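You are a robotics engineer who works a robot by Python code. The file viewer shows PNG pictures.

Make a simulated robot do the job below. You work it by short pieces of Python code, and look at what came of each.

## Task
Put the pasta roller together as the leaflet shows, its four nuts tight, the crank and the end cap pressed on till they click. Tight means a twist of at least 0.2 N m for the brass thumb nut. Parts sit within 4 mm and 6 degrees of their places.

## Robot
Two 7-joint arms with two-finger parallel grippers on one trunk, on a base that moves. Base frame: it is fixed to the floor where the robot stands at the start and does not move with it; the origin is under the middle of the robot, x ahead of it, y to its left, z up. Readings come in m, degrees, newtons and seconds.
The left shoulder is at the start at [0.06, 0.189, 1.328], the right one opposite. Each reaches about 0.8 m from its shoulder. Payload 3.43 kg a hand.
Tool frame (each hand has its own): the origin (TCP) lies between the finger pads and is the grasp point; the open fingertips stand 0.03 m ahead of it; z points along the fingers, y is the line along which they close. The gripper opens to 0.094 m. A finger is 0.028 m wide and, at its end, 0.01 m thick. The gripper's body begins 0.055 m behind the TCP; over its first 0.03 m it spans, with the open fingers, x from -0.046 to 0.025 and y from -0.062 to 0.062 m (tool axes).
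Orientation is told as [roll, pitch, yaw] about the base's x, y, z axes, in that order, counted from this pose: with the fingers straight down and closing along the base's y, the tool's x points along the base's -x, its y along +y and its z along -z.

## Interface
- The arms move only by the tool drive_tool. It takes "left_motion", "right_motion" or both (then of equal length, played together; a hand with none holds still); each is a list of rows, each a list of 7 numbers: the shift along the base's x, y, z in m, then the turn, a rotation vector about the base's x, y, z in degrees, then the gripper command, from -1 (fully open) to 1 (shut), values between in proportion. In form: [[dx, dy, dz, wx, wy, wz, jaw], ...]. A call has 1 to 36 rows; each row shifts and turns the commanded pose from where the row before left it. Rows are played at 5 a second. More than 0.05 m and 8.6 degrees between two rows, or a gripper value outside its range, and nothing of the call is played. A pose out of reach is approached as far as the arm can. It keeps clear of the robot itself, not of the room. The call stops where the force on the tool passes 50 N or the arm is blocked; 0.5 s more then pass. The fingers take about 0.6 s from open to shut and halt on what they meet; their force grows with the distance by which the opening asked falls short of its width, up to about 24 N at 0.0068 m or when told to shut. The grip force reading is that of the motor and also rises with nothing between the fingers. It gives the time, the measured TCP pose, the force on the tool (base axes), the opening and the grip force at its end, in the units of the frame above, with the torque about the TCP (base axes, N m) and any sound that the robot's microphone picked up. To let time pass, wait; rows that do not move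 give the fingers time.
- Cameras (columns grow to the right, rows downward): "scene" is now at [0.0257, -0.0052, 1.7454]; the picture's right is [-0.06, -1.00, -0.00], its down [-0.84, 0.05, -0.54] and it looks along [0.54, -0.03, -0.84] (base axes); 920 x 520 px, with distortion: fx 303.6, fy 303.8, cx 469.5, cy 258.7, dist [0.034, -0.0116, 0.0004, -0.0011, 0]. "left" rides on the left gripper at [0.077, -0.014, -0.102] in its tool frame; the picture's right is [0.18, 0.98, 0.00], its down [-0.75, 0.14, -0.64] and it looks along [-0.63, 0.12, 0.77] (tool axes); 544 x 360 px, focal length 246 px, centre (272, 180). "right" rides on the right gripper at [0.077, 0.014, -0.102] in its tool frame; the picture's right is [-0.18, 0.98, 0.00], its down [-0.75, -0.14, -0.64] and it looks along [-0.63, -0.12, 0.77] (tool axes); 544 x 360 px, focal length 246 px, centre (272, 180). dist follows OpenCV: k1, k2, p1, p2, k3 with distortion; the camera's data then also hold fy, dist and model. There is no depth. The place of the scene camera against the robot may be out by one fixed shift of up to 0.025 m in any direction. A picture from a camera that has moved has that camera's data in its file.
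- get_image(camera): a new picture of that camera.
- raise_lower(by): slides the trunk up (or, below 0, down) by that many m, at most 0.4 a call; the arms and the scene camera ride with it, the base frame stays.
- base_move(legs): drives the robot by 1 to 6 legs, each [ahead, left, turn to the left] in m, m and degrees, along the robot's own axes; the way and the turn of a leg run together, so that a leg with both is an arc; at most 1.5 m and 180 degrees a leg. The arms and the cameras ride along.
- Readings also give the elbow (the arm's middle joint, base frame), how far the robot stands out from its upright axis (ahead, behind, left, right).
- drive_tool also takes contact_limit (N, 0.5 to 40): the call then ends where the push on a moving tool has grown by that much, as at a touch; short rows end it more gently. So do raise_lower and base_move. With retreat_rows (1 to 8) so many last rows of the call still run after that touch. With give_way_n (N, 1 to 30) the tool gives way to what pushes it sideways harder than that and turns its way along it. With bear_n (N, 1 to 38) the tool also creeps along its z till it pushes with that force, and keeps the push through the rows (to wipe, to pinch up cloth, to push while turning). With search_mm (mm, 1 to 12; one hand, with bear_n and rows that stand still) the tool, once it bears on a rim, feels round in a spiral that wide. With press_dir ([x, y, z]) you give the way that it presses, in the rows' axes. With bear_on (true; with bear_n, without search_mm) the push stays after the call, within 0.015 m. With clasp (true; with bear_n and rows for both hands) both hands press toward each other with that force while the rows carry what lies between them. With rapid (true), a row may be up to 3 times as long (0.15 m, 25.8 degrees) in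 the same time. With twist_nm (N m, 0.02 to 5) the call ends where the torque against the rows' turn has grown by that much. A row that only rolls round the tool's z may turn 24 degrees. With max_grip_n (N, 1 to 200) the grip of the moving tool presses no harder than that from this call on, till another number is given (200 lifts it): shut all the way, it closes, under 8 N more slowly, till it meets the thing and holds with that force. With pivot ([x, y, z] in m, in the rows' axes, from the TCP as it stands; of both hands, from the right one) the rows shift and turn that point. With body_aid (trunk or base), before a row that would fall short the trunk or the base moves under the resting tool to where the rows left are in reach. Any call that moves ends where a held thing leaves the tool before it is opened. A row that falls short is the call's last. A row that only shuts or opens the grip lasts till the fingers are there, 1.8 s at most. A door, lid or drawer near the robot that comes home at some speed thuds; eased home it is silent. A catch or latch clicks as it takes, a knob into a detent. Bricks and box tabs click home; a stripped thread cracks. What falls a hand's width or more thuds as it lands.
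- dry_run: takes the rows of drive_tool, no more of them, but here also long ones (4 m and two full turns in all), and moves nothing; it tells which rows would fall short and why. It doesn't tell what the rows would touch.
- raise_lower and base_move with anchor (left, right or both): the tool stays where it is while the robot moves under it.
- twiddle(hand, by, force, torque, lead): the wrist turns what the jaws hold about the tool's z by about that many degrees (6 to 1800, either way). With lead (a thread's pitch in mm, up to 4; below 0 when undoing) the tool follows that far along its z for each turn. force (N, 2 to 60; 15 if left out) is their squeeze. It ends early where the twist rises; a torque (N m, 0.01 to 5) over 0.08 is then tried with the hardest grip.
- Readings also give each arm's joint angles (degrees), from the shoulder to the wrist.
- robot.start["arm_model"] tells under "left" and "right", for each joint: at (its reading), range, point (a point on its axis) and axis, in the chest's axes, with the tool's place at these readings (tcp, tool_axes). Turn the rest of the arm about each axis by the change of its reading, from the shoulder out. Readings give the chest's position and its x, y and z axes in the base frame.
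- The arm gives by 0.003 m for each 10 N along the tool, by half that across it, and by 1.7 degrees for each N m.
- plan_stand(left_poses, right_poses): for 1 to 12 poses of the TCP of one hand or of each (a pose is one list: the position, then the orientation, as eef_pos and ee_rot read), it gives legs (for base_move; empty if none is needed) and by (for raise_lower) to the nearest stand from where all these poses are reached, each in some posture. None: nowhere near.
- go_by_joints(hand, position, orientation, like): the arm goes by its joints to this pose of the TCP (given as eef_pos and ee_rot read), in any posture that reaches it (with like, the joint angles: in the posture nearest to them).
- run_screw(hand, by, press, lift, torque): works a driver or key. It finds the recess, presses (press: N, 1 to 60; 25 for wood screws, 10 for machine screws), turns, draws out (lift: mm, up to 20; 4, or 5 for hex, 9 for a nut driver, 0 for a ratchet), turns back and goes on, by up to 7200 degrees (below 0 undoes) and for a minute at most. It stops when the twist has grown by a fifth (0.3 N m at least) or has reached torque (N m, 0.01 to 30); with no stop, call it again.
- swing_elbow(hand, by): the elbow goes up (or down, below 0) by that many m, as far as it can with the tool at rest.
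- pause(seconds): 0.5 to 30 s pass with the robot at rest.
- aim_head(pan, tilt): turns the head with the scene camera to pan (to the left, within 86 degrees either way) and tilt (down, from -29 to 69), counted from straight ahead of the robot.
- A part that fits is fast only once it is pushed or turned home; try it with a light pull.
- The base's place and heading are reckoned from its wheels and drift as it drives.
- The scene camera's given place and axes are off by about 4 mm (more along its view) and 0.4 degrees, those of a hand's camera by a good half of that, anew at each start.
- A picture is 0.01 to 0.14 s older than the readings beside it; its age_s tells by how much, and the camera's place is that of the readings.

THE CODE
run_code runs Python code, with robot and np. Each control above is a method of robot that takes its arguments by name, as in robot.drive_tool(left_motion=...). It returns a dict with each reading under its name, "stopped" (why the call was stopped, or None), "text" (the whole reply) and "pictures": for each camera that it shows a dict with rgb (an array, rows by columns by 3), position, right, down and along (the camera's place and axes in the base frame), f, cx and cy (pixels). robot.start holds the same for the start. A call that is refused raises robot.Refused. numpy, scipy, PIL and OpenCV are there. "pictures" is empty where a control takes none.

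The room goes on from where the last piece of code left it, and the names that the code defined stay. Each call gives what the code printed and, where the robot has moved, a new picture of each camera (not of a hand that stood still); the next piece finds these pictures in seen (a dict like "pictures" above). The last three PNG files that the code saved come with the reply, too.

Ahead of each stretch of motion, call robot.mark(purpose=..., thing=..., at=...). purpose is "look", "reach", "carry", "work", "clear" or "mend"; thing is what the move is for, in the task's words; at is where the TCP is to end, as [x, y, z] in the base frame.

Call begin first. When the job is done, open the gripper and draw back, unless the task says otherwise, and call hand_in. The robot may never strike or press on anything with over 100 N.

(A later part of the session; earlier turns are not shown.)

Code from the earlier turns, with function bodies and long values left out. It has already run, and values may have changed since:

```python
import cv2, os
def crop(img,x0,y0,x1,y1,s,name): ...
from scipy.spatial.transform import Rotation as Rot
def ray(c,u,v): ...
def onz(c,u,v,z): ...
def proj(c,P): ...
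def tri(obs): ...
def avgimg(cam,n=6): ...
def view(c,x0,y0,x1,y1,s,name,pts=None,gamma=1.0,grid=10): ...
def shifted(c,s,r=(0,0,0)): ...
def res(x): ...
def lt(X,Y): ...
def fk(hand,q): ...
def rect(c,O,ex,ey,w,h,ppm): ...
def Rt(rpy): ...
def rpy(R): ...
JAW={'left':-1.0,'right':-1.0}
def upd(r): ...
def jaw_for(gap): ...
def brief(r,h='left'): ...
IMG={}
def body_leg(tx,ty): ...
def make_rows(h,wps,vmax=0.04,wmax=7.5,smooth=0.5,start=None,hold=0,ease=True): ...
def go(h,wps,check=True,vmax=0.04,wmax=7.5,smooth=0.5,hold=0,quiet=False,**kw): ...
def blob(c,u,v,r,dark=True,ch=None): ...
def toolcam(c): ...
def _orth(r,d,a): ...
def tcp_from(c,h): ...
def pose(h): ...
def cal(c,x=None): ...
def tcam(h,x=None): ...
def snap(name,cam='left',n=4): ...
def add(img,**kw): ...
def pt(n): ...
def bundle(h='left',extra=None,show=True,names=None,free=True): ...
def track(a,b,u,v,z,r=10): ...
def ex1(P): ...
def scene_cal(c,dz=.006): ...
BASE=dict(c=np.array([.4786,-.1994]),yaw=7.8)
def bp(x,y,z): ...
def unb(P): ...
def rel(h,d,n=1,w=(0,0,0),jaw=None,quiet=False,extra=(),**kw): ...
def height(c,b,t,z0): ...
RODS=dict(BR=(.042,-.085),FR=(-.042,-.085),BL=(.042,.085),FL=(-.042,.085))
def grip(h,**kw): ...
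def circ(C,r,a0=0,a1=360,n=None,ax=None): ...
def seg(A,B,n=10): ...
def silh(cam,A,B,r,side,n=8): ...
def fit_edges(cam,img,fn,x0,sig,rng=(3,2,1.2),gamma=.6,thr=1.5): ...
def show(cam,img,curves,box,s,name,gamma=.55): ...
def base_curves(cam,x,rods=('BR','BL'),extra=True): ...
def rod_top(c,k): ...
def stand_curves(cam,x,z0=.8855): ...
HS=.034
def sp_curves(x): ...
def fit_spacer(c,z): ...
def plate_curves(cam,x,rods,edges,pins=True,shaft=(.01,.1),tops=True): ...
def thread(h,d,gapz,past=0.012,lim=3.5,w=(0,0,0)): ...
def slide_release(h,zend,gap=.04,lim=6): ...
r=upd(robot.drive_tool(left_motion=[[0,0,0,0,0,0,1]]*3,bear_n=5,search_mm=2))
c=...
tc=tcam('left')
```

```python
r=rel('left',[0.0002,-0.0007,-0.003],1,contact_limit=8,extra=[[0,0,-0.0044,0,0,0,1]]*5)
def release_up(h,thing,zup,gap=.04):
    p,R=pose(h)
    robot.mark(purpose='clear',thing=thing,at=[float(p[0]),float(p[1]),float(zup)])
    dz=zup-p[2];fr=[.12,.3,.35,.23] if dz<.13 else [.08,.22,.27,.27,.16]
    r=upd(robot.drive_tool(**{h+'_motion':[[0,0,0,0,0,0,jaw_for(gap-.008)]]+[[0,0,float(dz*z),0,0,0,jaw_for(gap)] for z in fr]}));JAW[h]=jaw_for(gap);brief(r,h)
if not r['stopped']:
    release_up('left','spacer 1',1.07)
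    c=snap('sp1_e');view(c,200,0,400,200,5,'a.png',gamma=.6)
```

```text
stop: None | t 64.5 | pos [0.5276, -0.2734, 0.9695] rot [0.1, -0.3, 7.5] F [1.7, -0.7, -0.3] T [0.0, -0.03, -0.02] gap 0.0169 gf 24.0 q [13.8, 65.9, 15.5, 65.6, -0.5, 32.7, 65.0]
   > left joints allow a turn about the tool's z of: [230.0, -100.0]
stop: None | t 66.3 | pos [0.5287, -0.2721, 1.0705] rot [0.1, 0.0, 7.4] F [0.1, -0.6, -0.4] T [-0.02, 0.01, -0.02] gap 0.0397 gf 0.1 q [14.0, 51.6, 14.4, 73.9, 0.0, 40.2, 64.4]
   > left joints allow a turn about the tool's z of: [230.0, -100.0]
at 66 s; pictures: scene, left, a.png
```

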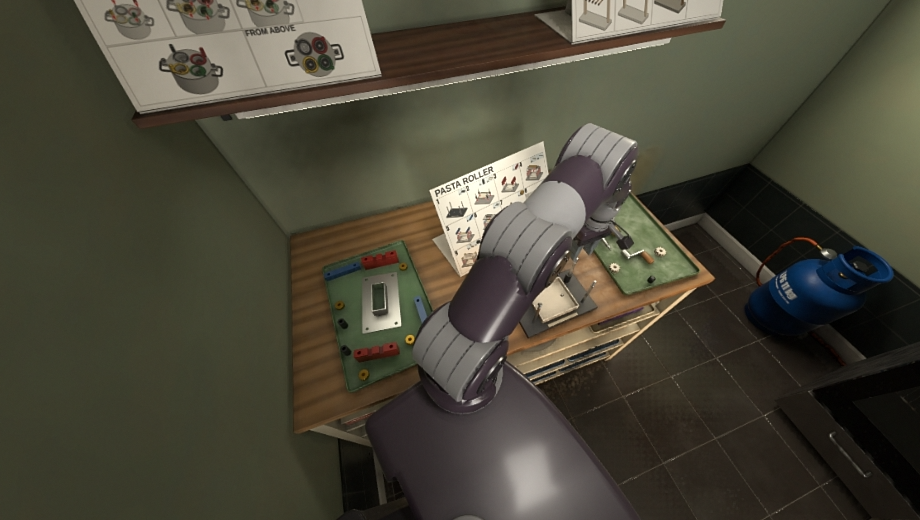

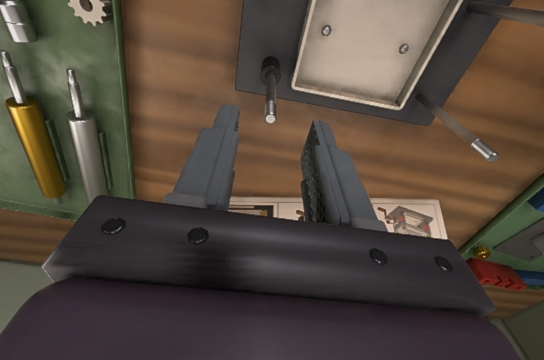

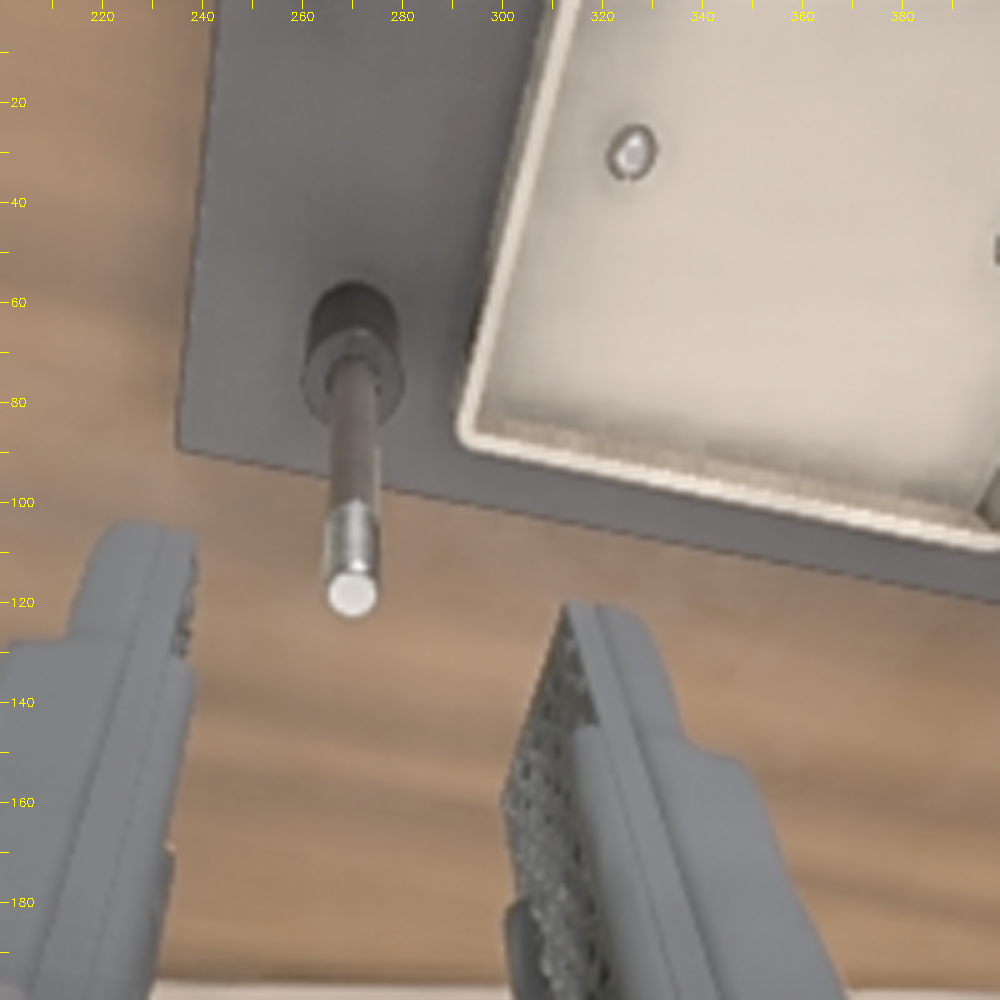

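```python
BASE['c']=np.array([.4758,-.1938]);BASE['yaw']=7.25;ZB=.8965;HR=.1223
def fit_standing(c,P):
    best=None
    u,v=proj(c,[P[0],P[1],.8855+HS]);u,v,_=blob(c,u,v,7);P=onz(c,u,v,.8855+HS)
    x,rms,n,N=fit_edges(c,c['rgb'],lambda x:stand_curves(c,x),[P[0],P[1],HS,.0094,.0046],[.003,.003,.0003,.0003,.0003]);print('standing',x*1000,round(rms,2),n,N);return x
def hover_spacer(n,P,yaw,via):
    robot.mark(purpose='reach',thing='spacer %d'%n,at=[float(P[0]),float(P[1]),0.932])
    r=go('left',via+[([P[0],P[1],.99],[0,0,yaw],jaw_for(.04)),([P[0],P[1],.957],None,None,.02)])
    c=snap('sp%d_a'%n);print(c['tcp'],rpy(c['R']));x=fit_standing(c,P)
    show(c,c['rgb'],stand_curves(c,x),(170,40,380,200),6,'a.png');return c,x
c,x=hover_spacer(2,[.4348,.1653],7.5,[([.50,-.12,1.075],None),([.46,.05,1.06],None)])
```

```text
stop: None | t 70.5 | pos [0.4341, 0.1635, 0.9557] rot [0.0, 0.0, 7.4] F [-0.4, 0.1, -0.1] T [0.01, 0.03, -0.01] gap 0.0397 gf 0.1 q [80.7, 29.7, 61.7, 109.4, -0.2, -20.8, -2.2]
   > left joints allow a turn about the tool's z of: [170.0, -170.0]
[0.4348 0.1653 0.9561] [-0.0968 -0.0128  7.4576]
standing [436.1836 167.4083  34.1145   9.3743   4.536 ] 0.24 45 46
at 71 s; pictures: scene, left, a.png
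```

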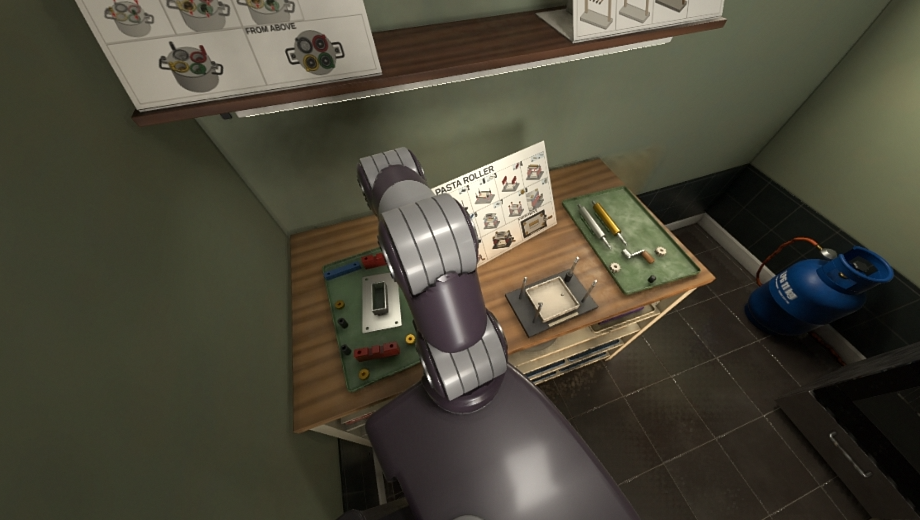

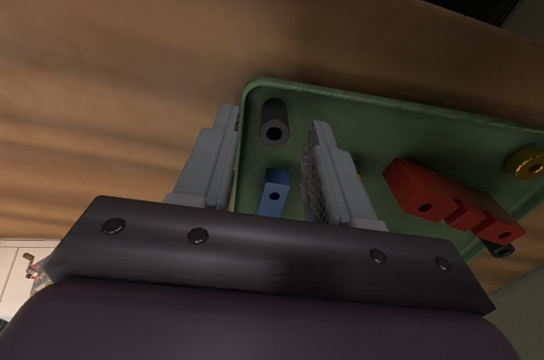

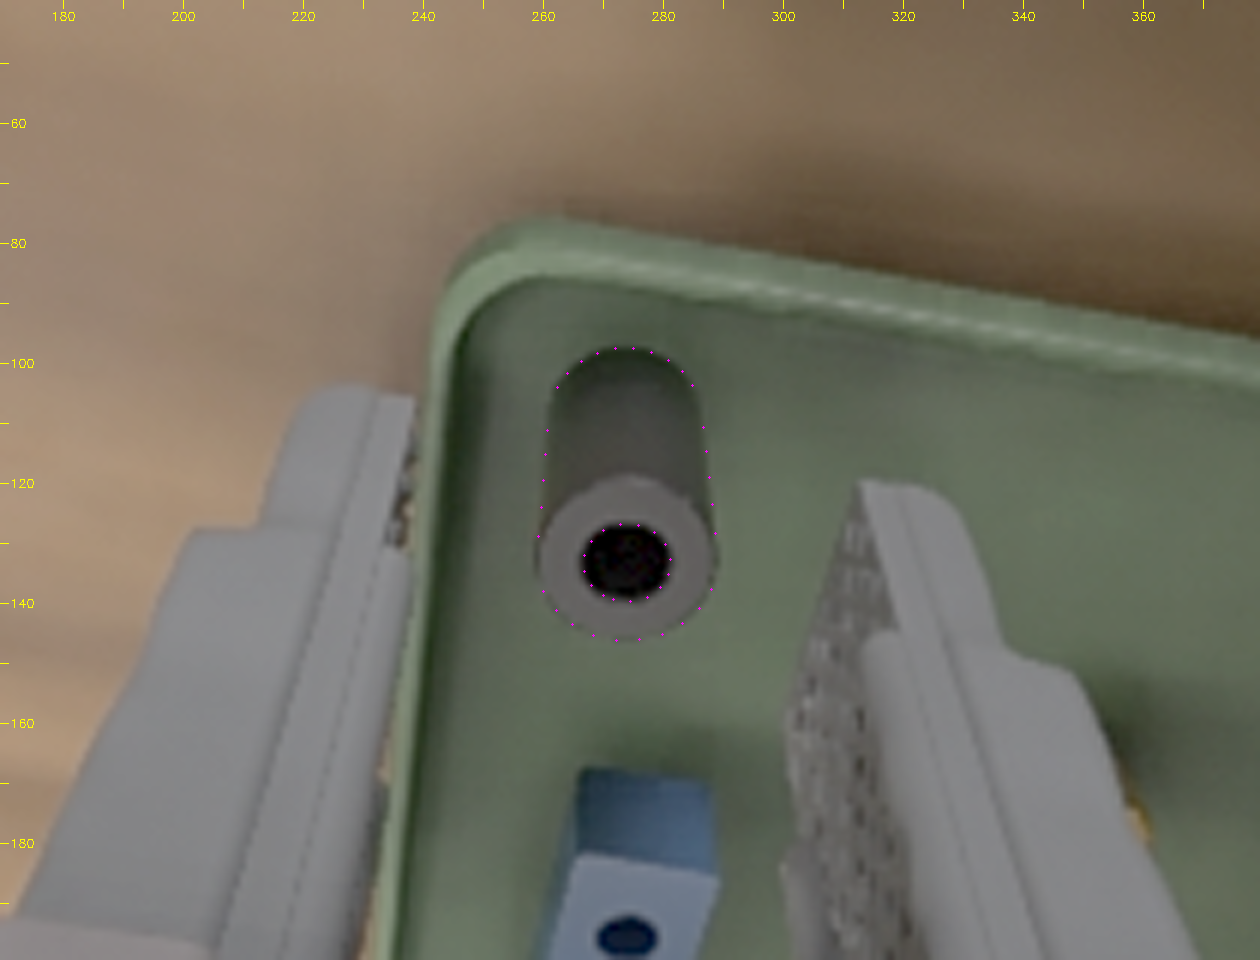

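```python
def take_spacer(n,c,x,z=.932):
    d=np.r_[x[:2]-c['tcp'][:2],z-c['tcp'][2]];j=JAW['left']
    rows=[[d[0],d[1],d[2]*.3,0,0,0,j],[0,0,d[2]*.45,0,0,0,jaw_for(.036)],[0,0,d[2]*.25,0,0,0,jaw_for(.03)],[0,0,0,0,0,0,1]]
    r=upd(robot.drive_tool(left_motion=[[float(v) for v in q] for q in rows]));JAW['left']=1;brief(r)
    c=snap('sp%d_b'%n);zt=(c['tcp'][2]+r['left_eef_pos'][2])/2-.8855-HS;print('z in tool',zt);return zt
def carry_spacer(n,rod,via,yaw=7.3,zt=.012):
    B=bp(*RODS[rod],0)
    robot.mark(purpose='carry',thing='spacer %d'%n,at=[float(B[0]),float(B[1]),0.97])
    r=go('left',via+[([B[0],B[1],ZB+HR+.024+HS+zt],[0,0,yaw])])
    c=snap('sp%d_c'%n);print(c['tcp'],rpy(c['R']));return c
zt=take_spacer(2,c,x)
p,R=pose('left')
c=carry_spacer(2,'FR',[([p[0],p[1],.99],None),([.45,.05,1.08],None),([.45,-.06,1.09],None)],zt=zt)
xs=fit_spacer(c,zt)
view(c,200,0,544,240,4.4,'a.png',gamma=.7,pts=proj(c,[bp(*RODS[k],z) for k in RODS for z in(ZB,ZB+HR)]))
```

```text
stop: None | t 72.0 | pos [0.4363, 0.1664, 0.9315] rot [0.0, 0.1, 7.5] F [-0.7, 0.4, -0.2] T [-0.02, 0.04, 0.01] gap 0.018 gf 24.3 q [81.2, 35.1, 62.7, 104.0, -0.1, -21.7, -2.8]
   > left joints allow a turn about the tool's z of: [170.0, -170.0]
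z in tool 0.012382143337031831
stop: None | t 76.1 | pos [0.4458, -0.2827, 1.0897] rot [0.0, 0.1, 7.5] F [-0.1, 0.0, -0.2] T [0.0, -0.01, -0.04] gap 0.018 gf 23.8 q [4.6, 41.2, 21.4, 79.7, 0.2, 37.6, 73.6]
   > left joints allow a turn about the tool's z of: [240.0, -90.0]
[ 0.4452 -0.2822  1.089 ] [-0.016  -0.0202  7.4091]
spacer [ 0.3248  0.1248 12.3526  9.292   4.6924  0.2188 -0.1303] 0.26 45 45
at 76 s; pictures: scene, left, a.png
```

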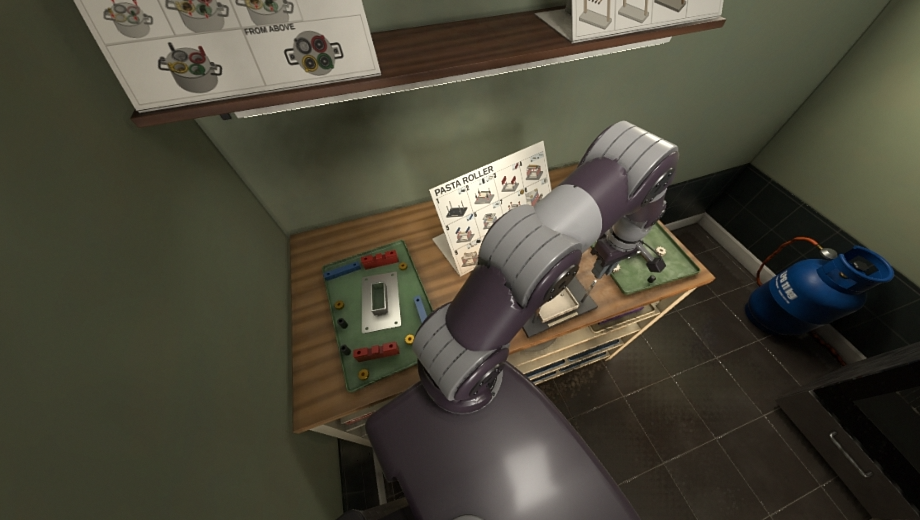

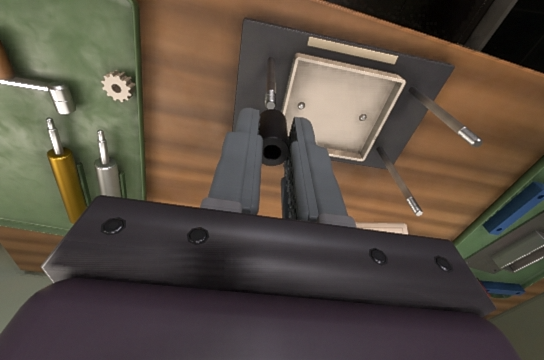

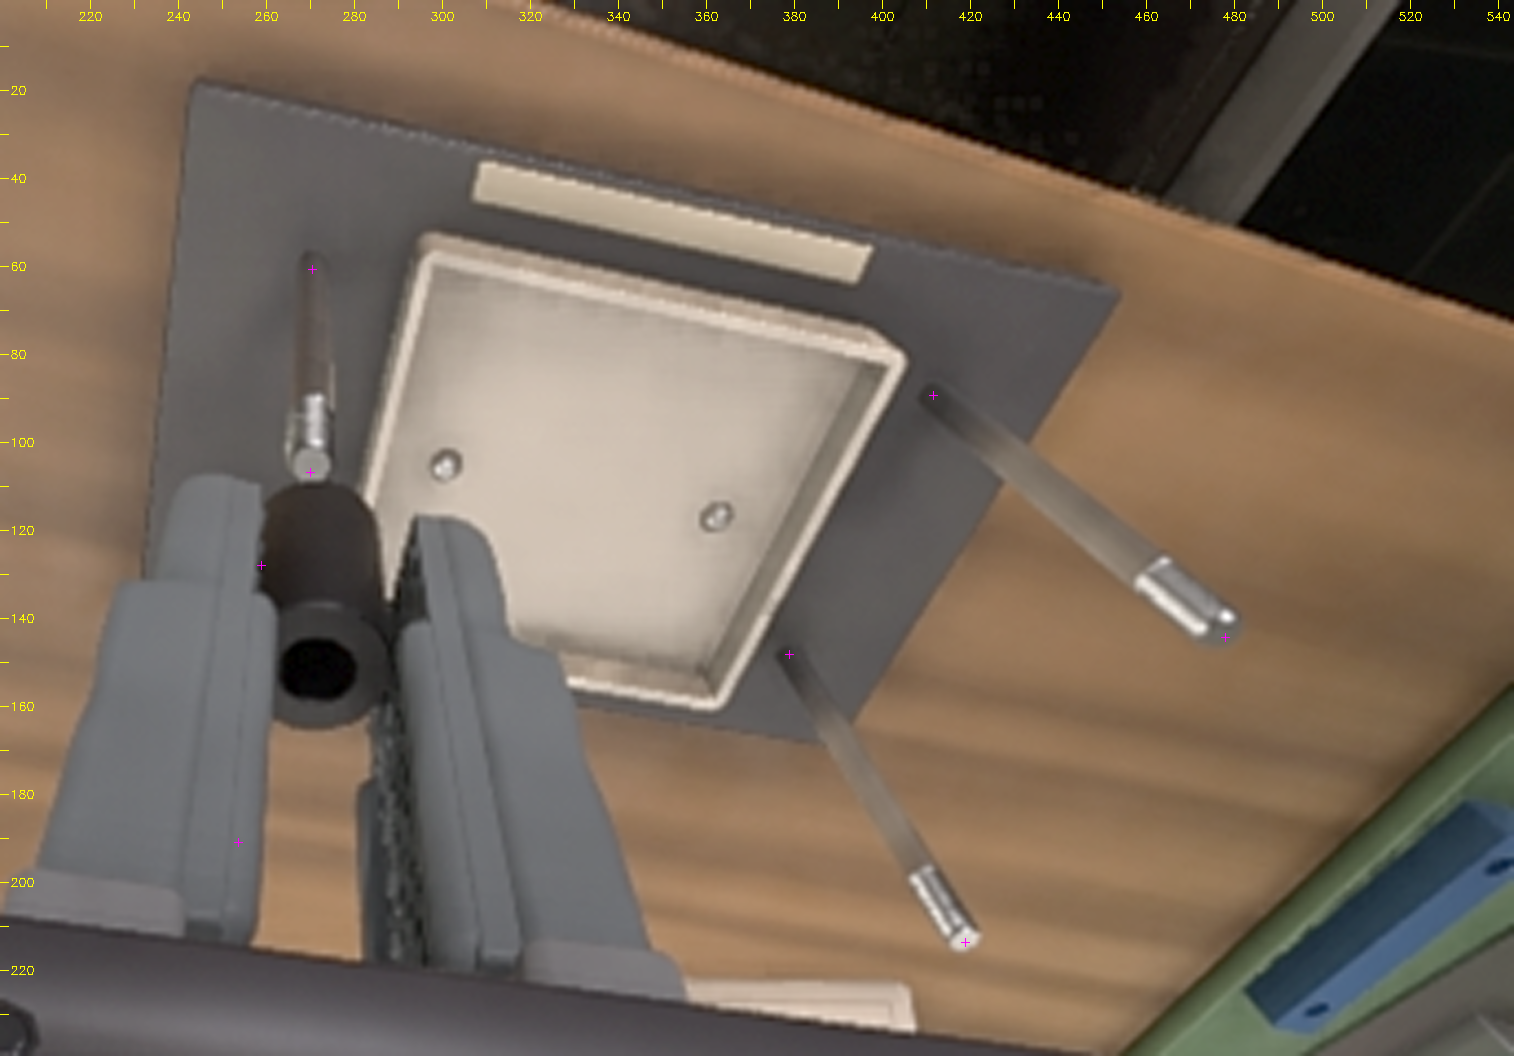

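```python
from matplotlib.path import Path as MPath
def grip_mask(h,gap,extra=()):
    tc=tcam(h);g=gap/2;polys=[]
    for s in(-1,1):
        P=[[x,s*y,z] for x in(-.018,.018) for y,z in((g-.001,.033),(g+.013,.033),(g+.02,.015),(g+.03,-.05),(g-.001,-.05))]
        polys.append(cv2.convexHull(proj(tc,P).astype(np.float32))[:,0])
    body=np.array([[94,192],[456,236],[498,312],[544,345],[544,360],[0,360],[0,325],[38,266]],float)
    if h=='right': body[:,0]=543-body[:,0]
    polys.append(body)
    for P in extra: polys.append(cv2.convexHull(proj(tc,P).astype(np.float32))[:,0])
    return polys
def masked(cam,fn,x0,polys):
    cvs=fn(np.array(x0,float));keep=[]
    for cv in cvs:
        uv=np.atleast_2d(proj(cam,cv));k=(uv[:,0]>2)&(uv[:,0]<541)&(uv[:,1]>2)&(uv[:,1]<357)&((cv-cam['position'])@cam['along']>.02)
        for p in polys: k&=~MPath(p).contains_points(uv)
        keep.append(k)
    return lambda x:[cv[k] for cv,k in zip(fn(x),keep) if k.sum()>=3]
def plate_T(x):
    return np.array([x[0],x[1],x[3]]),Rot.from_euler('zxy',[x[2],x[4],x[5]],degrees=True).as_matrix()
def hull(cam,P): return cv2.convexHull(proj(cam,P).astype(np.float32))[:,0]
def fit_plate(c,gap,held=(),rods=('BR','FR','BL','FL'),bare=(),h='left',name='a.png',occl=(),edges=True,zlow=.04,more=None,x0=None):
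    def fn(x):
        O,R=plate_T(x);W=lambda p:O+np.array(p)@R.T;cv=[]
        for k in rods:
            b=W([*RODS[k],0]);t=W([*RODS[k],HR]);v=np.array(c['position'])-b;az=np.degrees(np.arctan2(v[1],v[0]))
            cv+=[circ(t,.0032,az+110,az+250,7)]+[silh(c,W([*RODS[k],HR-.019]),W([*RODS[k],HR-.003]),.0039,s,5) for s in(1,-1)]
            z0=.008 if k in bare else zlow+.012
            if z0<.085: cv+=[silh(c,W([*RODS[k],z0]),W([*RODS[k],.095]),.0039,s,8) for s in(1,-1)]
            if k in bare: cv+=[circ(b,.0039,az-60,az+60,5)]
        return cv
    def fe(x):
        O,R=plate_T(x);W=lambda p:O+np.array(p)@R.T;cl=R.T@(c['position']-O);cv=[]
        if edges:
            for s in(-1,1):
                if s*cl[0]<.075-.01: cv.append(W(seg([s*.075,-.117,0],[s*.075,.117,0],24)))
                if s*cl[1]<.12-.01: cv.append(W(seg([-.072,s*.12,0],[.072,s*.12,0],16)))
        return cv
    x0=np.array([*BASE['c'],BASE['yaw'],ZB,0,0]) if x0 is None else np.array(x0,float)
    polys=grip_mask(h,gap,held)+[hull(c,P) for P in occl]
    dish=hull(c,[bp(a*.058,b*.064,z) for a in(-1,1) for b in(-1,1) for z in(ZB,ZB+.02)])
    rp=[hull(c,[bp(RODS[k][0]+a*.006,RODS[k][1]+b*.006,z) for a in(-1,1) for b in(-1,1) for z in(ZB,ZB+HR+.002)]) for k in RODS if (bp(*RODS[k],ZB+HR)-c['position'])@c['along']>.02]
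    f1=masked(c,fn,x0,polys);f2=masked(c,fe,x0,polys+[dish]+rp)
    F=lambda x:f1(x)+f2(x)+(more(x) if more else [])
    x,rms,n,N=fit_edges(c,c['rgb'],F,x0,[.003,.003,.7,.0015,.2,.2],rng=(3.5,2.5,1.5,1.2))
    print('plate',(x*[1000,1000,1,1000,1,1]).round(2),round(rms,2),n,N)
    if name: show(c,c['rgb'],F(x),(0,0,544,260),2.8,name,gamma=.7)
    return x
def rod_at(x,k,z=.1):
    O,R=plate_T(x);return O+R@np.array([*RODS[k],z])
SPBOX=[[a*.011,b*.011,z] for a in(-1,1) for b in(-1,1) for z in(.01,.048)]
xp=fit_plate(c,.018,[SPBOX],bare=('FR','BL','FL'))
def spacer_offset(c,xs,xp,k):
    bot=c['tcp']+c['R']@np.array([xs[0]+xs[5],xs[1]+xs[6],xs[2]+HS]);d=rod_at(xp,k)-bot;gz=bot[2]-rod_at(xp,k,HR)[2];print('shift',d[:2]*1000,'gap',gz);return d[:2],gz
d,gz=spacer_offset(c,xs,xp,'FR')
for nm in('sp1_c','sp1_d','sp1_f','sp1_g','sp1_h'):
    k=cal(IMG[nm]);x=fit_plate(k,.017,[SPBOX],bare=('BR','BL','FL'),name=None);spacer_offset(k,[.0006,.0001,.012,0,0,.0001,-.0001],x,'BR')
```

```text
Traceback (most recent call last):
  File "code49", line 2, in <module>
    from matplotlib.path import Path as MPath
ModuleNotFoundError: No module named 'matplotlib'
at 76 s; pictures: none, as the robot has not moved
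```

```python
def grip_mask(h,gap,extra=()):
    tc=tcam(h);g=gap/2;polys=[]
    for s in(-1,1):
        P=[[x,s*y,z] for x in(-.018,.018) for y,z in((g-.001,.033),(g+.013,.033),(g+.02,.015),(g+.03,-.05),(g-.001,-.05))]
        polys.append(cv2.convexHull(proj(tc,P).astype(np.float32))[:,0])
    body=np.array([[94,192],[456,236],[498,312],[544,345],[544,360],[0,360],[0,325],[38,266]],np.float32)
    if h=='right': body[:,0]=543-body[:,0]
    polys.append(body)
    for P in extra: polys.append(cv2.convexHull(proj(tc,P).astype(np.float32))[:,0])
    return polys
def masked(cam,fn,x0,polys):
    cvs=fn(np.array(x0,float));keep=[]
    for cv in cvs:
        uv=np.atleast_2d(proj(cam,cv));k=(uv[:,0]>2)&(uv[:,0]<541)&(uv[:,1]>2)&(uv[:,1]<357)&((cv-cam['position'])@cam['along']>.02)
        for p in polys: k&=np.array([cv2.pointPolygonTest(p,(float(a),float(b)),False)<0 for a,b in uv])
        keep.append(k)
    return lambda x:[cv[k] for cv,k in zip(fn(x),keep) if k.sum()>=3]
def plate_T(x):
    return np.array([x[0],x[1],x[3]]),Rot.from_euler('zxy',[x[2],x[4],x[5]],degrees=True).as_matrix()
def hull(cam,P): return cv2.convexHull(proj(cam,P).astype(np.float32))[:,0]
def fit_plate(c,gap,held=(),rods=('BR','FR','BL','FL'),bare=(),h='left',name='a.png',occl=(),edges=True,zlow=.04,more=None,x0=None):
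    def fn(x):
        O,R=plate_T(x);W=lambda p:O+np.array(p)@R.T;cv=[]
        for k in rods:
            b=W([*RODS[k],0]);t=W([*RODS[k],HR]);v=np.array(c['position'])-b;az=np.degrees(np.arctan2(v[1],v[0]))
            cv+=[circ(t,.0032,az+110,az+250,7)]+[silh(c,W([*RODS[k],HR-.019]),W([*RODS[k],HR-.003]),.0039,s,5) for s in(1,-1)]
            z0=.008 if k in bare else zlow+.012
            if z0<.085: cv+=[silh(c,W([*RODS[k],z0]),W([*RODS[k],.095]),.0039,s,8) for s in(1,-1)]
            if k in bare: cv+=[circ(b,.0039,az-60,az+60,5)]
        return cv
    x0=np.array([*BASE['c'],BASE['yaw'],ZB,0,0]) if x0 is None else np.array(x0,float)
    O,R=plate_T(x0);cl=R.T@(c['position']-O)
    def fe(x):
        O,R=plate_T(x);W=lambda p:O+np.array(p)@R.T;cv=[]
        if edges:
            for s in(-1,1):
                if s*cl[0]<.075-.01: cv.append(W(seg([s*.075,-.117,0],[s*.075,.117,0],24)))
                if s*cl[1]<.12-.01: cv.append(W(seg([-.072,s*.12,0],[.072,s*.12,0],16)))
        return cv
    polys=grip_mask(h,gap,held)+[hull(c,P) for P in occl]
    dish=hull(c,[bp(a*.058,b*.064,z) for a in(-1,1) for b in(-1,1) for z in(ZB,ZB+.02)])
    rp=[hull(c,[bp(RODS[k][0]+a*.006,RODS[k][1]+b*.006,z) for a in(-1,1) for b in(-1,1) for z in(ZB,ZB+HR+.002)]) for k in RODS if (bp(*RODS[k],ZB+HR)-c['position'])@c['along']>.02]
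    f1=masked(c,fn,x0,polys);f2=masked(c,fe,x0,polys+[dish]+rp)
    F=lambda x:f1(x)+f2(x)+(more(x) if more else [])
    x,rms,n,N=fit_edges(c,c['rgb'],F,x0,[.003,.003,.7,.0015,.2,.2],rng=(3.5,2.5,1.5,1.2))
    print('plate',(x*[1000,1000,1,1000,1,1]).round(2),round(rms,2),n,N)
    if name: show(c,c['rgb'],F(x),(0,0,544,260),2.8,name,gamma=.7)
    return x
def rod_at(x,k,z=.1):
    O,R=plate_T(x);return O+R@np.array([*RODS[k],z])
SPBOX=[[a*.011,b*.011,z] for a in(-1,1) for b in(-1,1) for z in(.01,.048)]
c=cal(IMG['sp2_c'])
xp=fit_plate(c,.018,[SPBOX],bare=('FR','BL','FL'))
def spacer_offset(c,xs,xp,k):
    bot=c['tcp']+c['R']@np.array([xs[0]+xs[5],xs[1]+xs[6],xs[2]+HS]);d=rod_at(xp,k)-bot;gz=bot[2]-rod_at(xp,k,HR)[2];print('shift',d[:2]*1000,'gap',gz);return d[:2],gz
d,gz=spacer_offset(c,xs,xp,'FR')
for nm in('sp1_c','sp1_d','sp1_f','sp1_g','sp1_h'):
    k=cal(IMG[nm]);x=fit_plate(k,.017,[SPBOX],bare=('BR','BL','FL'),name=None);spacer_offset(k,[.0006,.0001,.012,0,0,.0001,-.0001],x,'BR')
```

```text
plate [ 476.12 -193.95    7.44  895.92    0.01   -0.09] 0.46 126 137
shift [ 0.6346 -1.3722] gap 0.02451592808275338
plate [ 476.86 -193.16    7.06  896.65   -0.02   -0.1 ] 0.41 116 122
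shift [-4.5417  1.4607] gap 0.02659357982534627
plate [ 474.96 -193.47    7.27  896.97   -0.13    0.21] 0.38 104 112
shift [-0.1634 -0.1798] gap -0.013100073555446956
plate [ 475.91 -194.18    7.13  894.89   -0.2     0.  ] 0.33 92 102
shift [-0.546   0.2181] gap -0.01959661728623696
plate [ 475.97 -194.67    7.26  896.68   -0.17    0.04] 0.39 96 102
shift [-0.1626  0.5833] gap -0.02106881309295361
plate [ 475.22 -194.33    7.56  895.94    0.09   -0.16] 0.34 66 68
shift [ 0.9415 -0.4745] gap -0.06894063847702803
at 76 s; pictures: a.png
```

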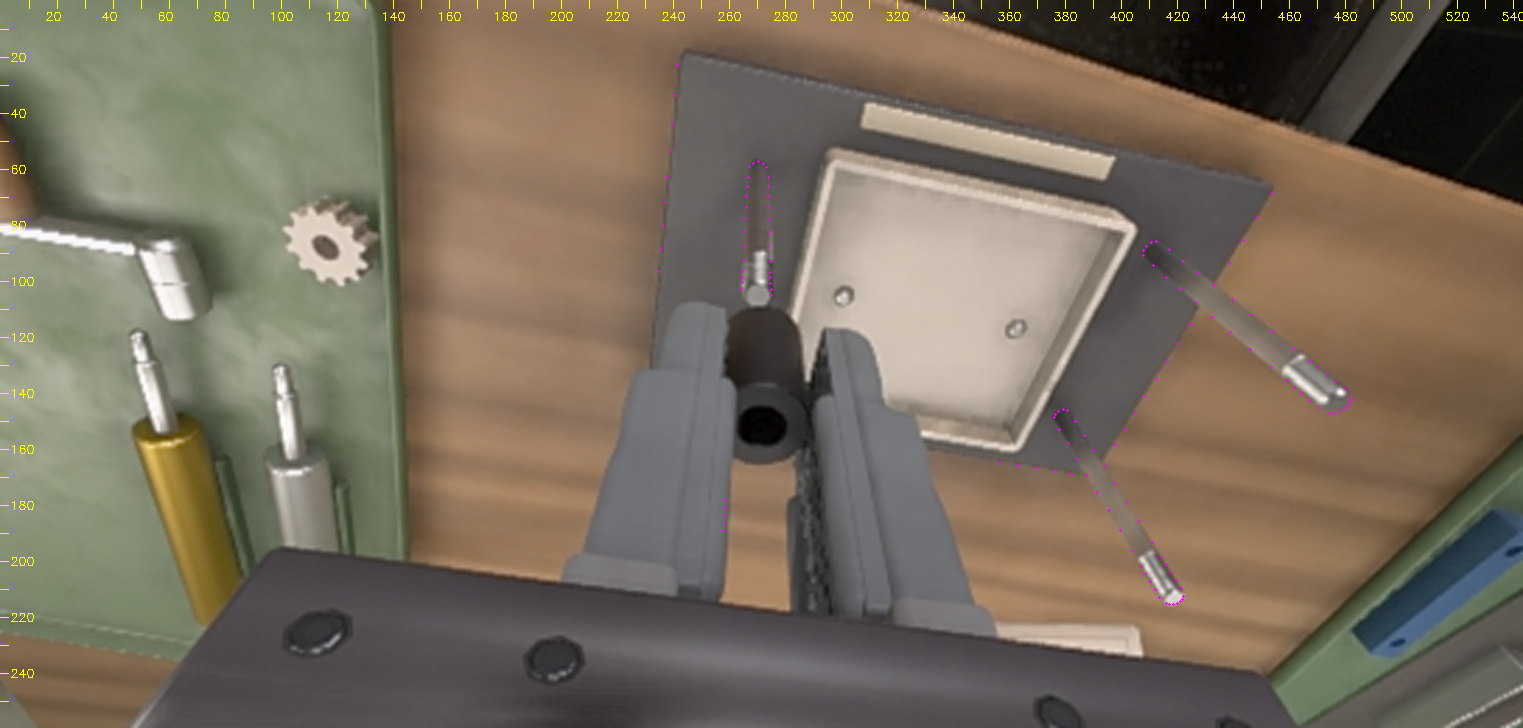

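```python
_gm=grip_mask
def grip_mask(h,gap,extra=()):
    out=[]
    for p in _gm(h,gap,extra):
        if len(p)==8 and p[:,1].max()>=359: out.append(p);continue
        out.append(cv2.convexHull(np.vstack([p+np.float32(o) for o in([3,0],[-3,0],[0,2],[0,-2])]))[:,0])
    return out
BIAS=np.array([.0003,-.0001])
r=thread('left',d-BIAS,gz,past=0.032,lim=4)
c=snap('sp2_d');x=fit_plate(c,.018,[SPBOX],bare=('FR','BL','FL'));d2,gz2=spacer_offset(c,xs,x,'FR')
```

```text
stop: None | t 80.2 | pos [0.4448, -0.284, 1.0304] rot [0.0, 0.1, 7.5] F [0.0, -0.4, 0.1] T [0.0, -0.01, 0.0] gap 0.018 gf 24.0 q [4.5, 48.7, 23.3, 75.8, 0.2, 32.1, 73.7]
   > left joints allow a turn about the tool's z of: [240.0, -90.0]
plate [ 476.96 -194.47    7.05  896.37   -0.27   -0.16] 0.43 90 90
shift [-0.0439 -0.0379] gap -0.03433124658822517
at 80 s; pictures: scene, left, a.png
```

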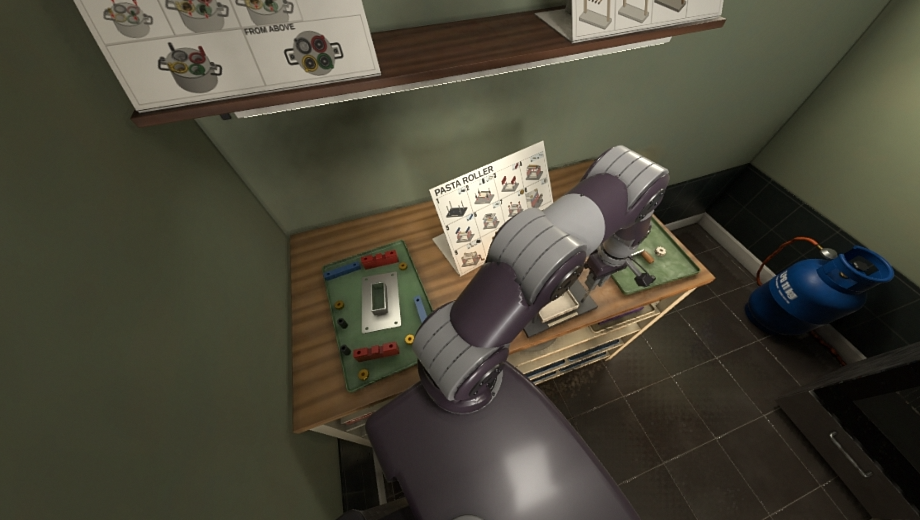

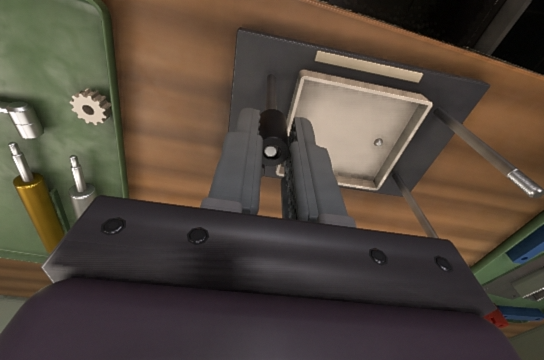

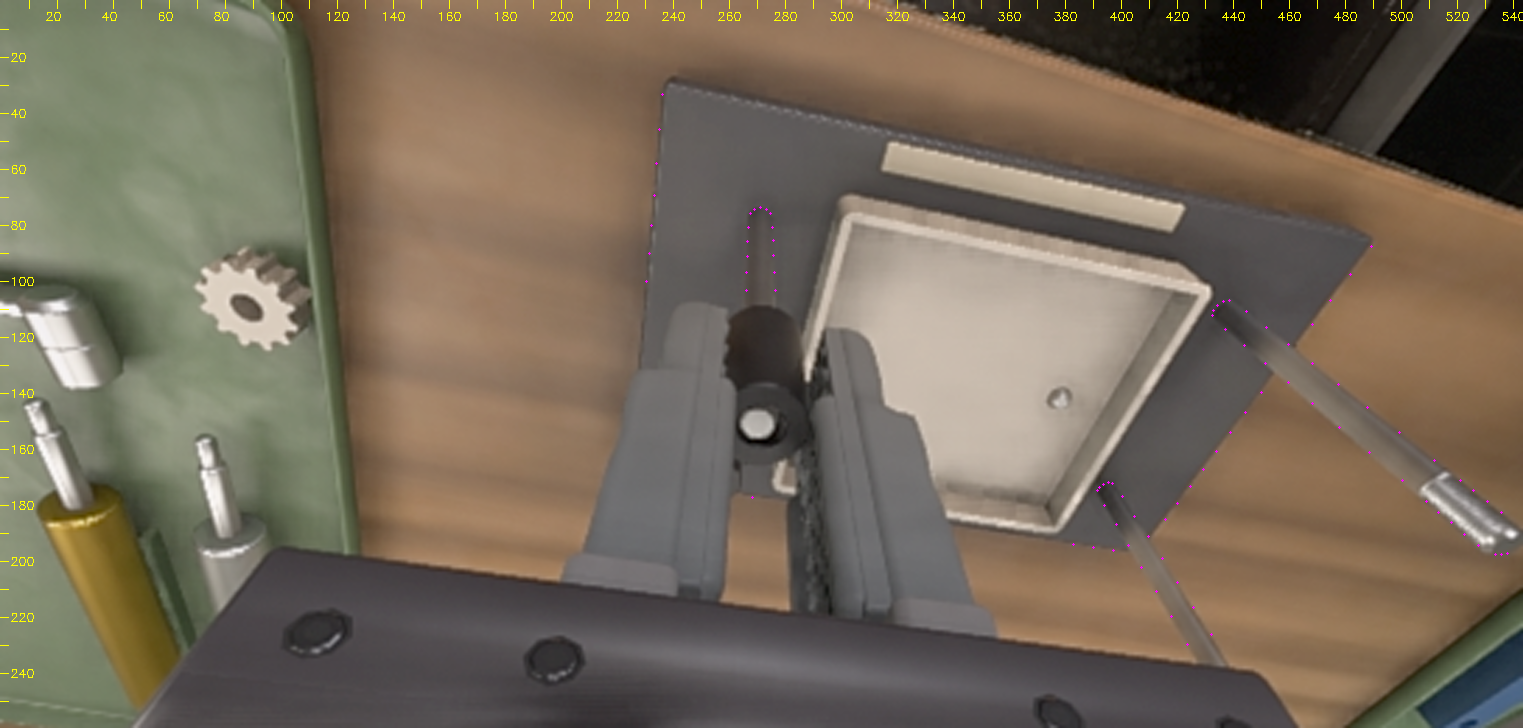

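```python
r=slide_release('left',0.970,lim=8)
if not r['stopped']:
    release_up('left','spacer 2',1.065)
    c=snap('sp2_e');view(c,200,0,400,200,5,'b.png',gamma=.6)
    c,x=hover_spacer(3,[.4913,.4147],45,[([.46,-.12,1.075],None),([.47,.15,1.06],[0,0,25]),([.485,.37,1.01],[0,0,43])])
```

```text
stop: None | t 83.2 | pos [0.4448, -0.2849, 0.9698] rot [0.1, 0.1, 7.5] F [0.0, -0.3, -0.2] T [0.01, 0.02, -0.02] gap 0.018 gf 24.1 q [4.4, 58.3, 23.9, 69.5, 0.2, 28.3, 73.7]
   > left joints allow a turn about the tool's z of: [240.0, -90.0]
stop: None | t 84.9 | pos [0.4437, -0.2846, 1.065] rot [0.0, 0.0, 7.5] F [0.3, -0.5, -0.5] T [0.02, 0.03, -0.04] gap 0.0398 gf 0.0 q [4.4, 44.1, 22.6, 77.9, 0.0, 35.3, 73.9]
   > left joints allow a turn about the tool's z of: [240.0, -90.0]
stop: None | t 90.1 | pos [0.4931, 0.4139, 0.9569] rot [-0.1, 0.7, 44.6] F [-0.1, -0.5, -0.8] T [-0.01, -0.02, -0.01] gap 0.0398 gf 0.0 q [121.5, 39.4, 50.3, 75.2, 0.1, 15.7, -6.1]
   > left joints allow a turn about the tool's z of: [160.0, -180.0]
[0.4939 0.4141 0.9572] [-0.1641  0.6044 44.6312]
standing [488.5642 413.5358  33.7493   9.3437   4.6331] 0.23 46 46
at 90 s; pictures: scene, left, b.png, a.png
```

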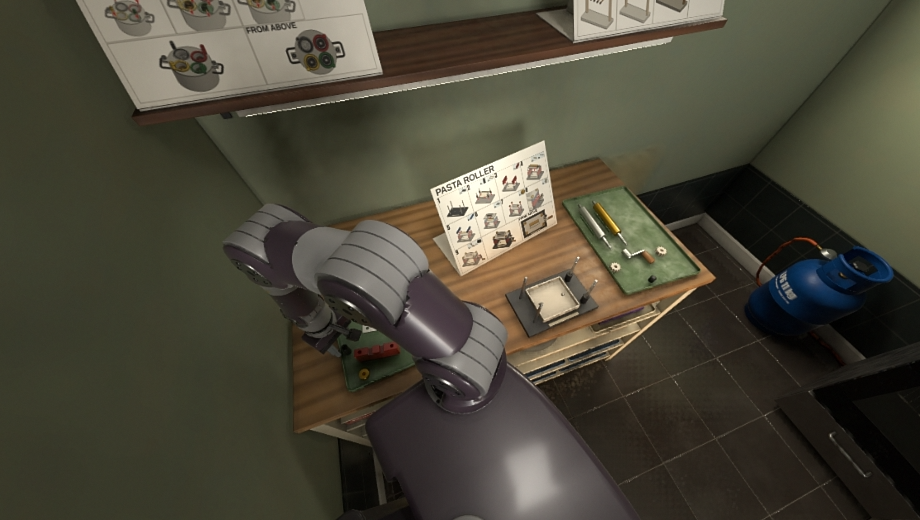

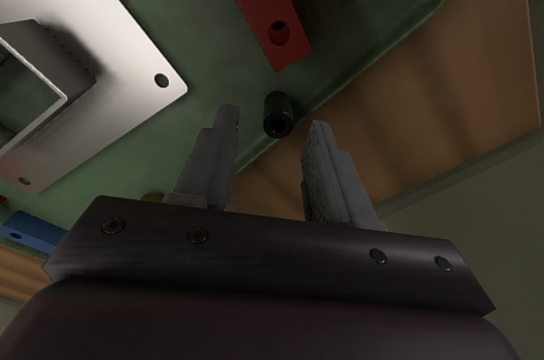

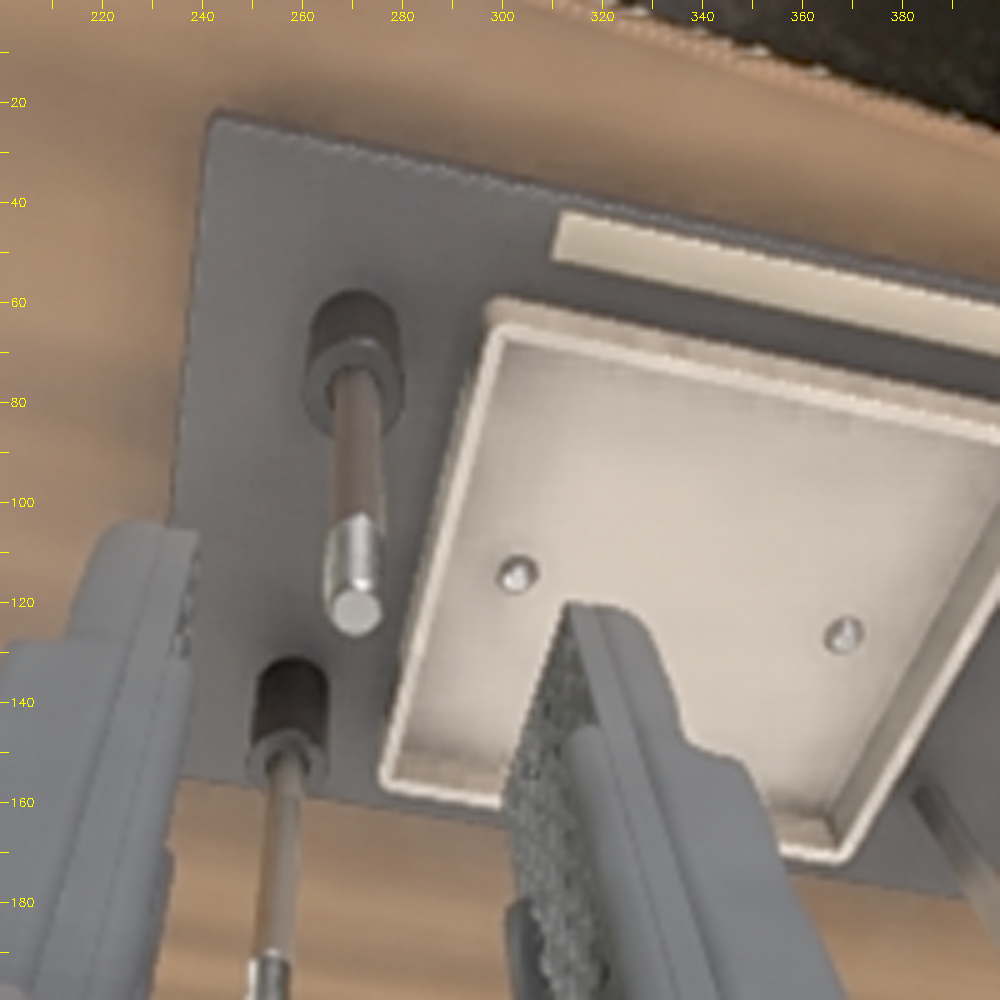

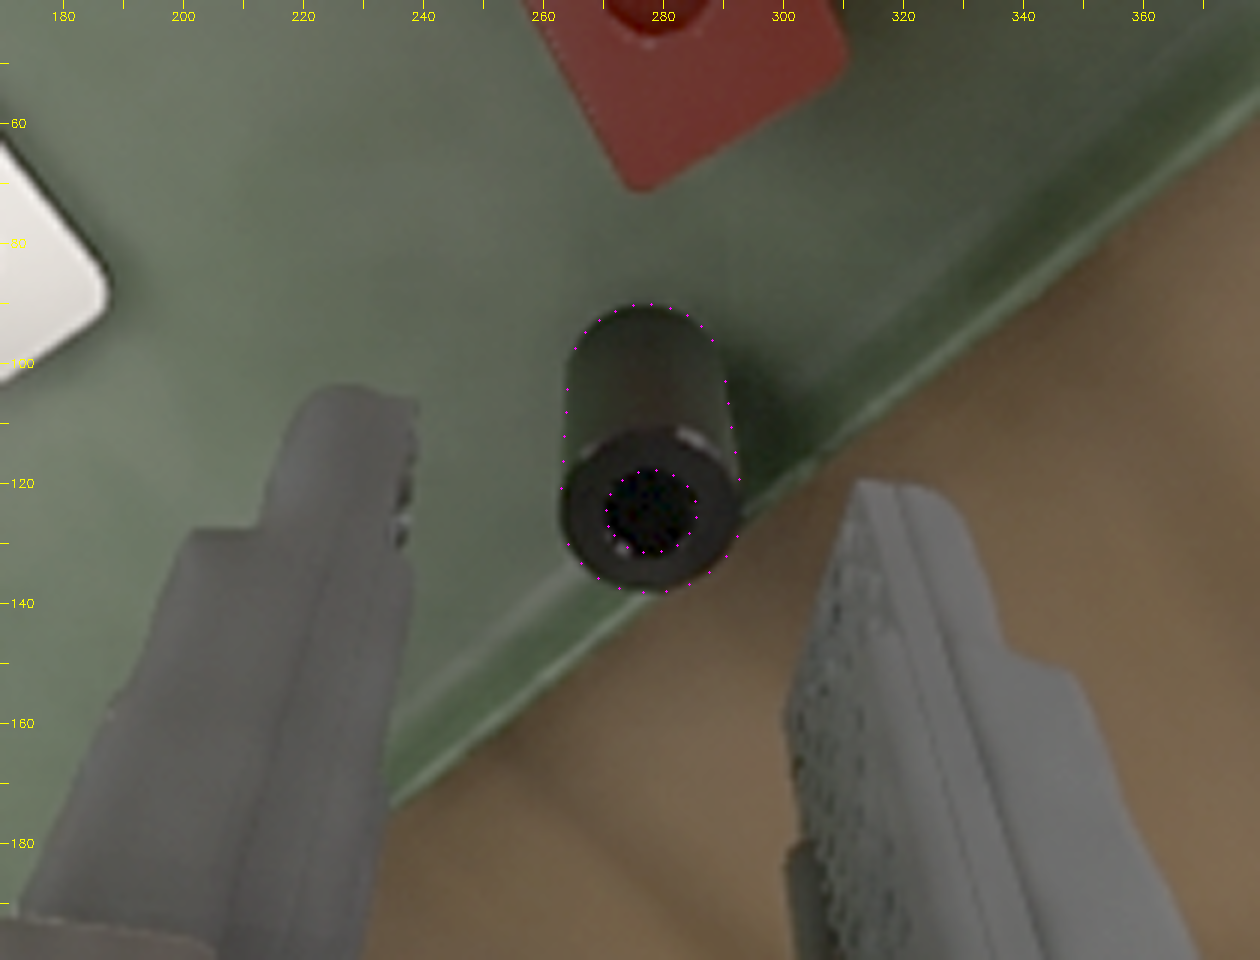

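```python
def level_w(R,yaw=None):
    y=rpy(R)[2] if yaw is None else yaw
    return Rot.from_matrix(Rt([0,0,y])@R.T).as_rotvec(degrees=True)
def take_spacer(n,c,x,z=.932):
    d=np.r_[x[:2]-c['tcp'][:2],z-c['tcp'][2]];j=JAW['left'];w=level_w(c['R'])*.8
    rows=[[d[0],d[1],d[2]*.3,*w,j],[0,0,d[2]*.45,0,0,0,jaw_for(.036)],[0,0,d[2]*.25,0,0,0,jaw_for(.03)],[0,0,0,0,0,0,1]]
    r=upd(robot.drive_tool(left_motion=[[float(v) for v in q] for q in rows]));JAW['left']=1;brief(r)
    c=snap('sp%d_b'%n);zt=(c['tcp'][2]+r['left_eef_pos'][2])/2-.8855-HS;print('z in tool',zt);return zt
BASE['c']=np.array([.4761,-.1940]);BASE['yaw']=7.25;ZB=.8962
zt=take_spacer(3,c,x)
p,R=pose('left')
c=carry_spacer(3,'BL',[([p[0],p[1],.985],None),([.495,.25,1.06],[0,0,30]),([.50,.0,1.09],[0,0,12])],zt=zt)
xs=fit_spacer(c,zt);xp=fit_plate(c,.018,[SPBOX],bare=('BL','FL'));d,gz=spacer_offset(c,xs,xp,'BL')
```

```text
stop: None | t 91.6 | pos [0.4859, 0.4145, 0.9316] rot [-0.1, -0.1, 44.4] F [0.0, 1.0, -0.7] T [0.02, 0.0, 0.0] gap 0.0175 gf 24.0 q [122.3, 43.4, 51.4, 73.0, 0.7, 12.0, -7.5]
   > left joints allow a turn about the tool's z of: [160.0, -180.0]
z in tool 0.01173347244136383
stop: None | t 95.9 | pos [0.5081, -0.1059, 1.0876] rot [0.1, 0.3, 7.2] F [-1.2, -0.8, -0.2] T [0.0, 0.01, 0.0] gap 0.0175 gf 24.4 q [26.6, 16.3, 44.3, 95.2, 0.6, 24.4, 51.1]
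   > left joints allow a turn about the tool's z of: [220.0, -120.0]
[ 0.5083 -0.1049  1.0875] [0.1063 0.1846 7.3518]
spacer [-1.4389  0.0307 11.6873  9.3003  4.6642  0.4638 -0.0941] 0.25 45 45
plate [ 475.53 -194.09    7.19  895.83    0.27    0.02] 0.26 90 96
shift [-2.5494 -0.1679] gap 0.023242147373865762
at 96 s; pictures: scene, left, a.png
```

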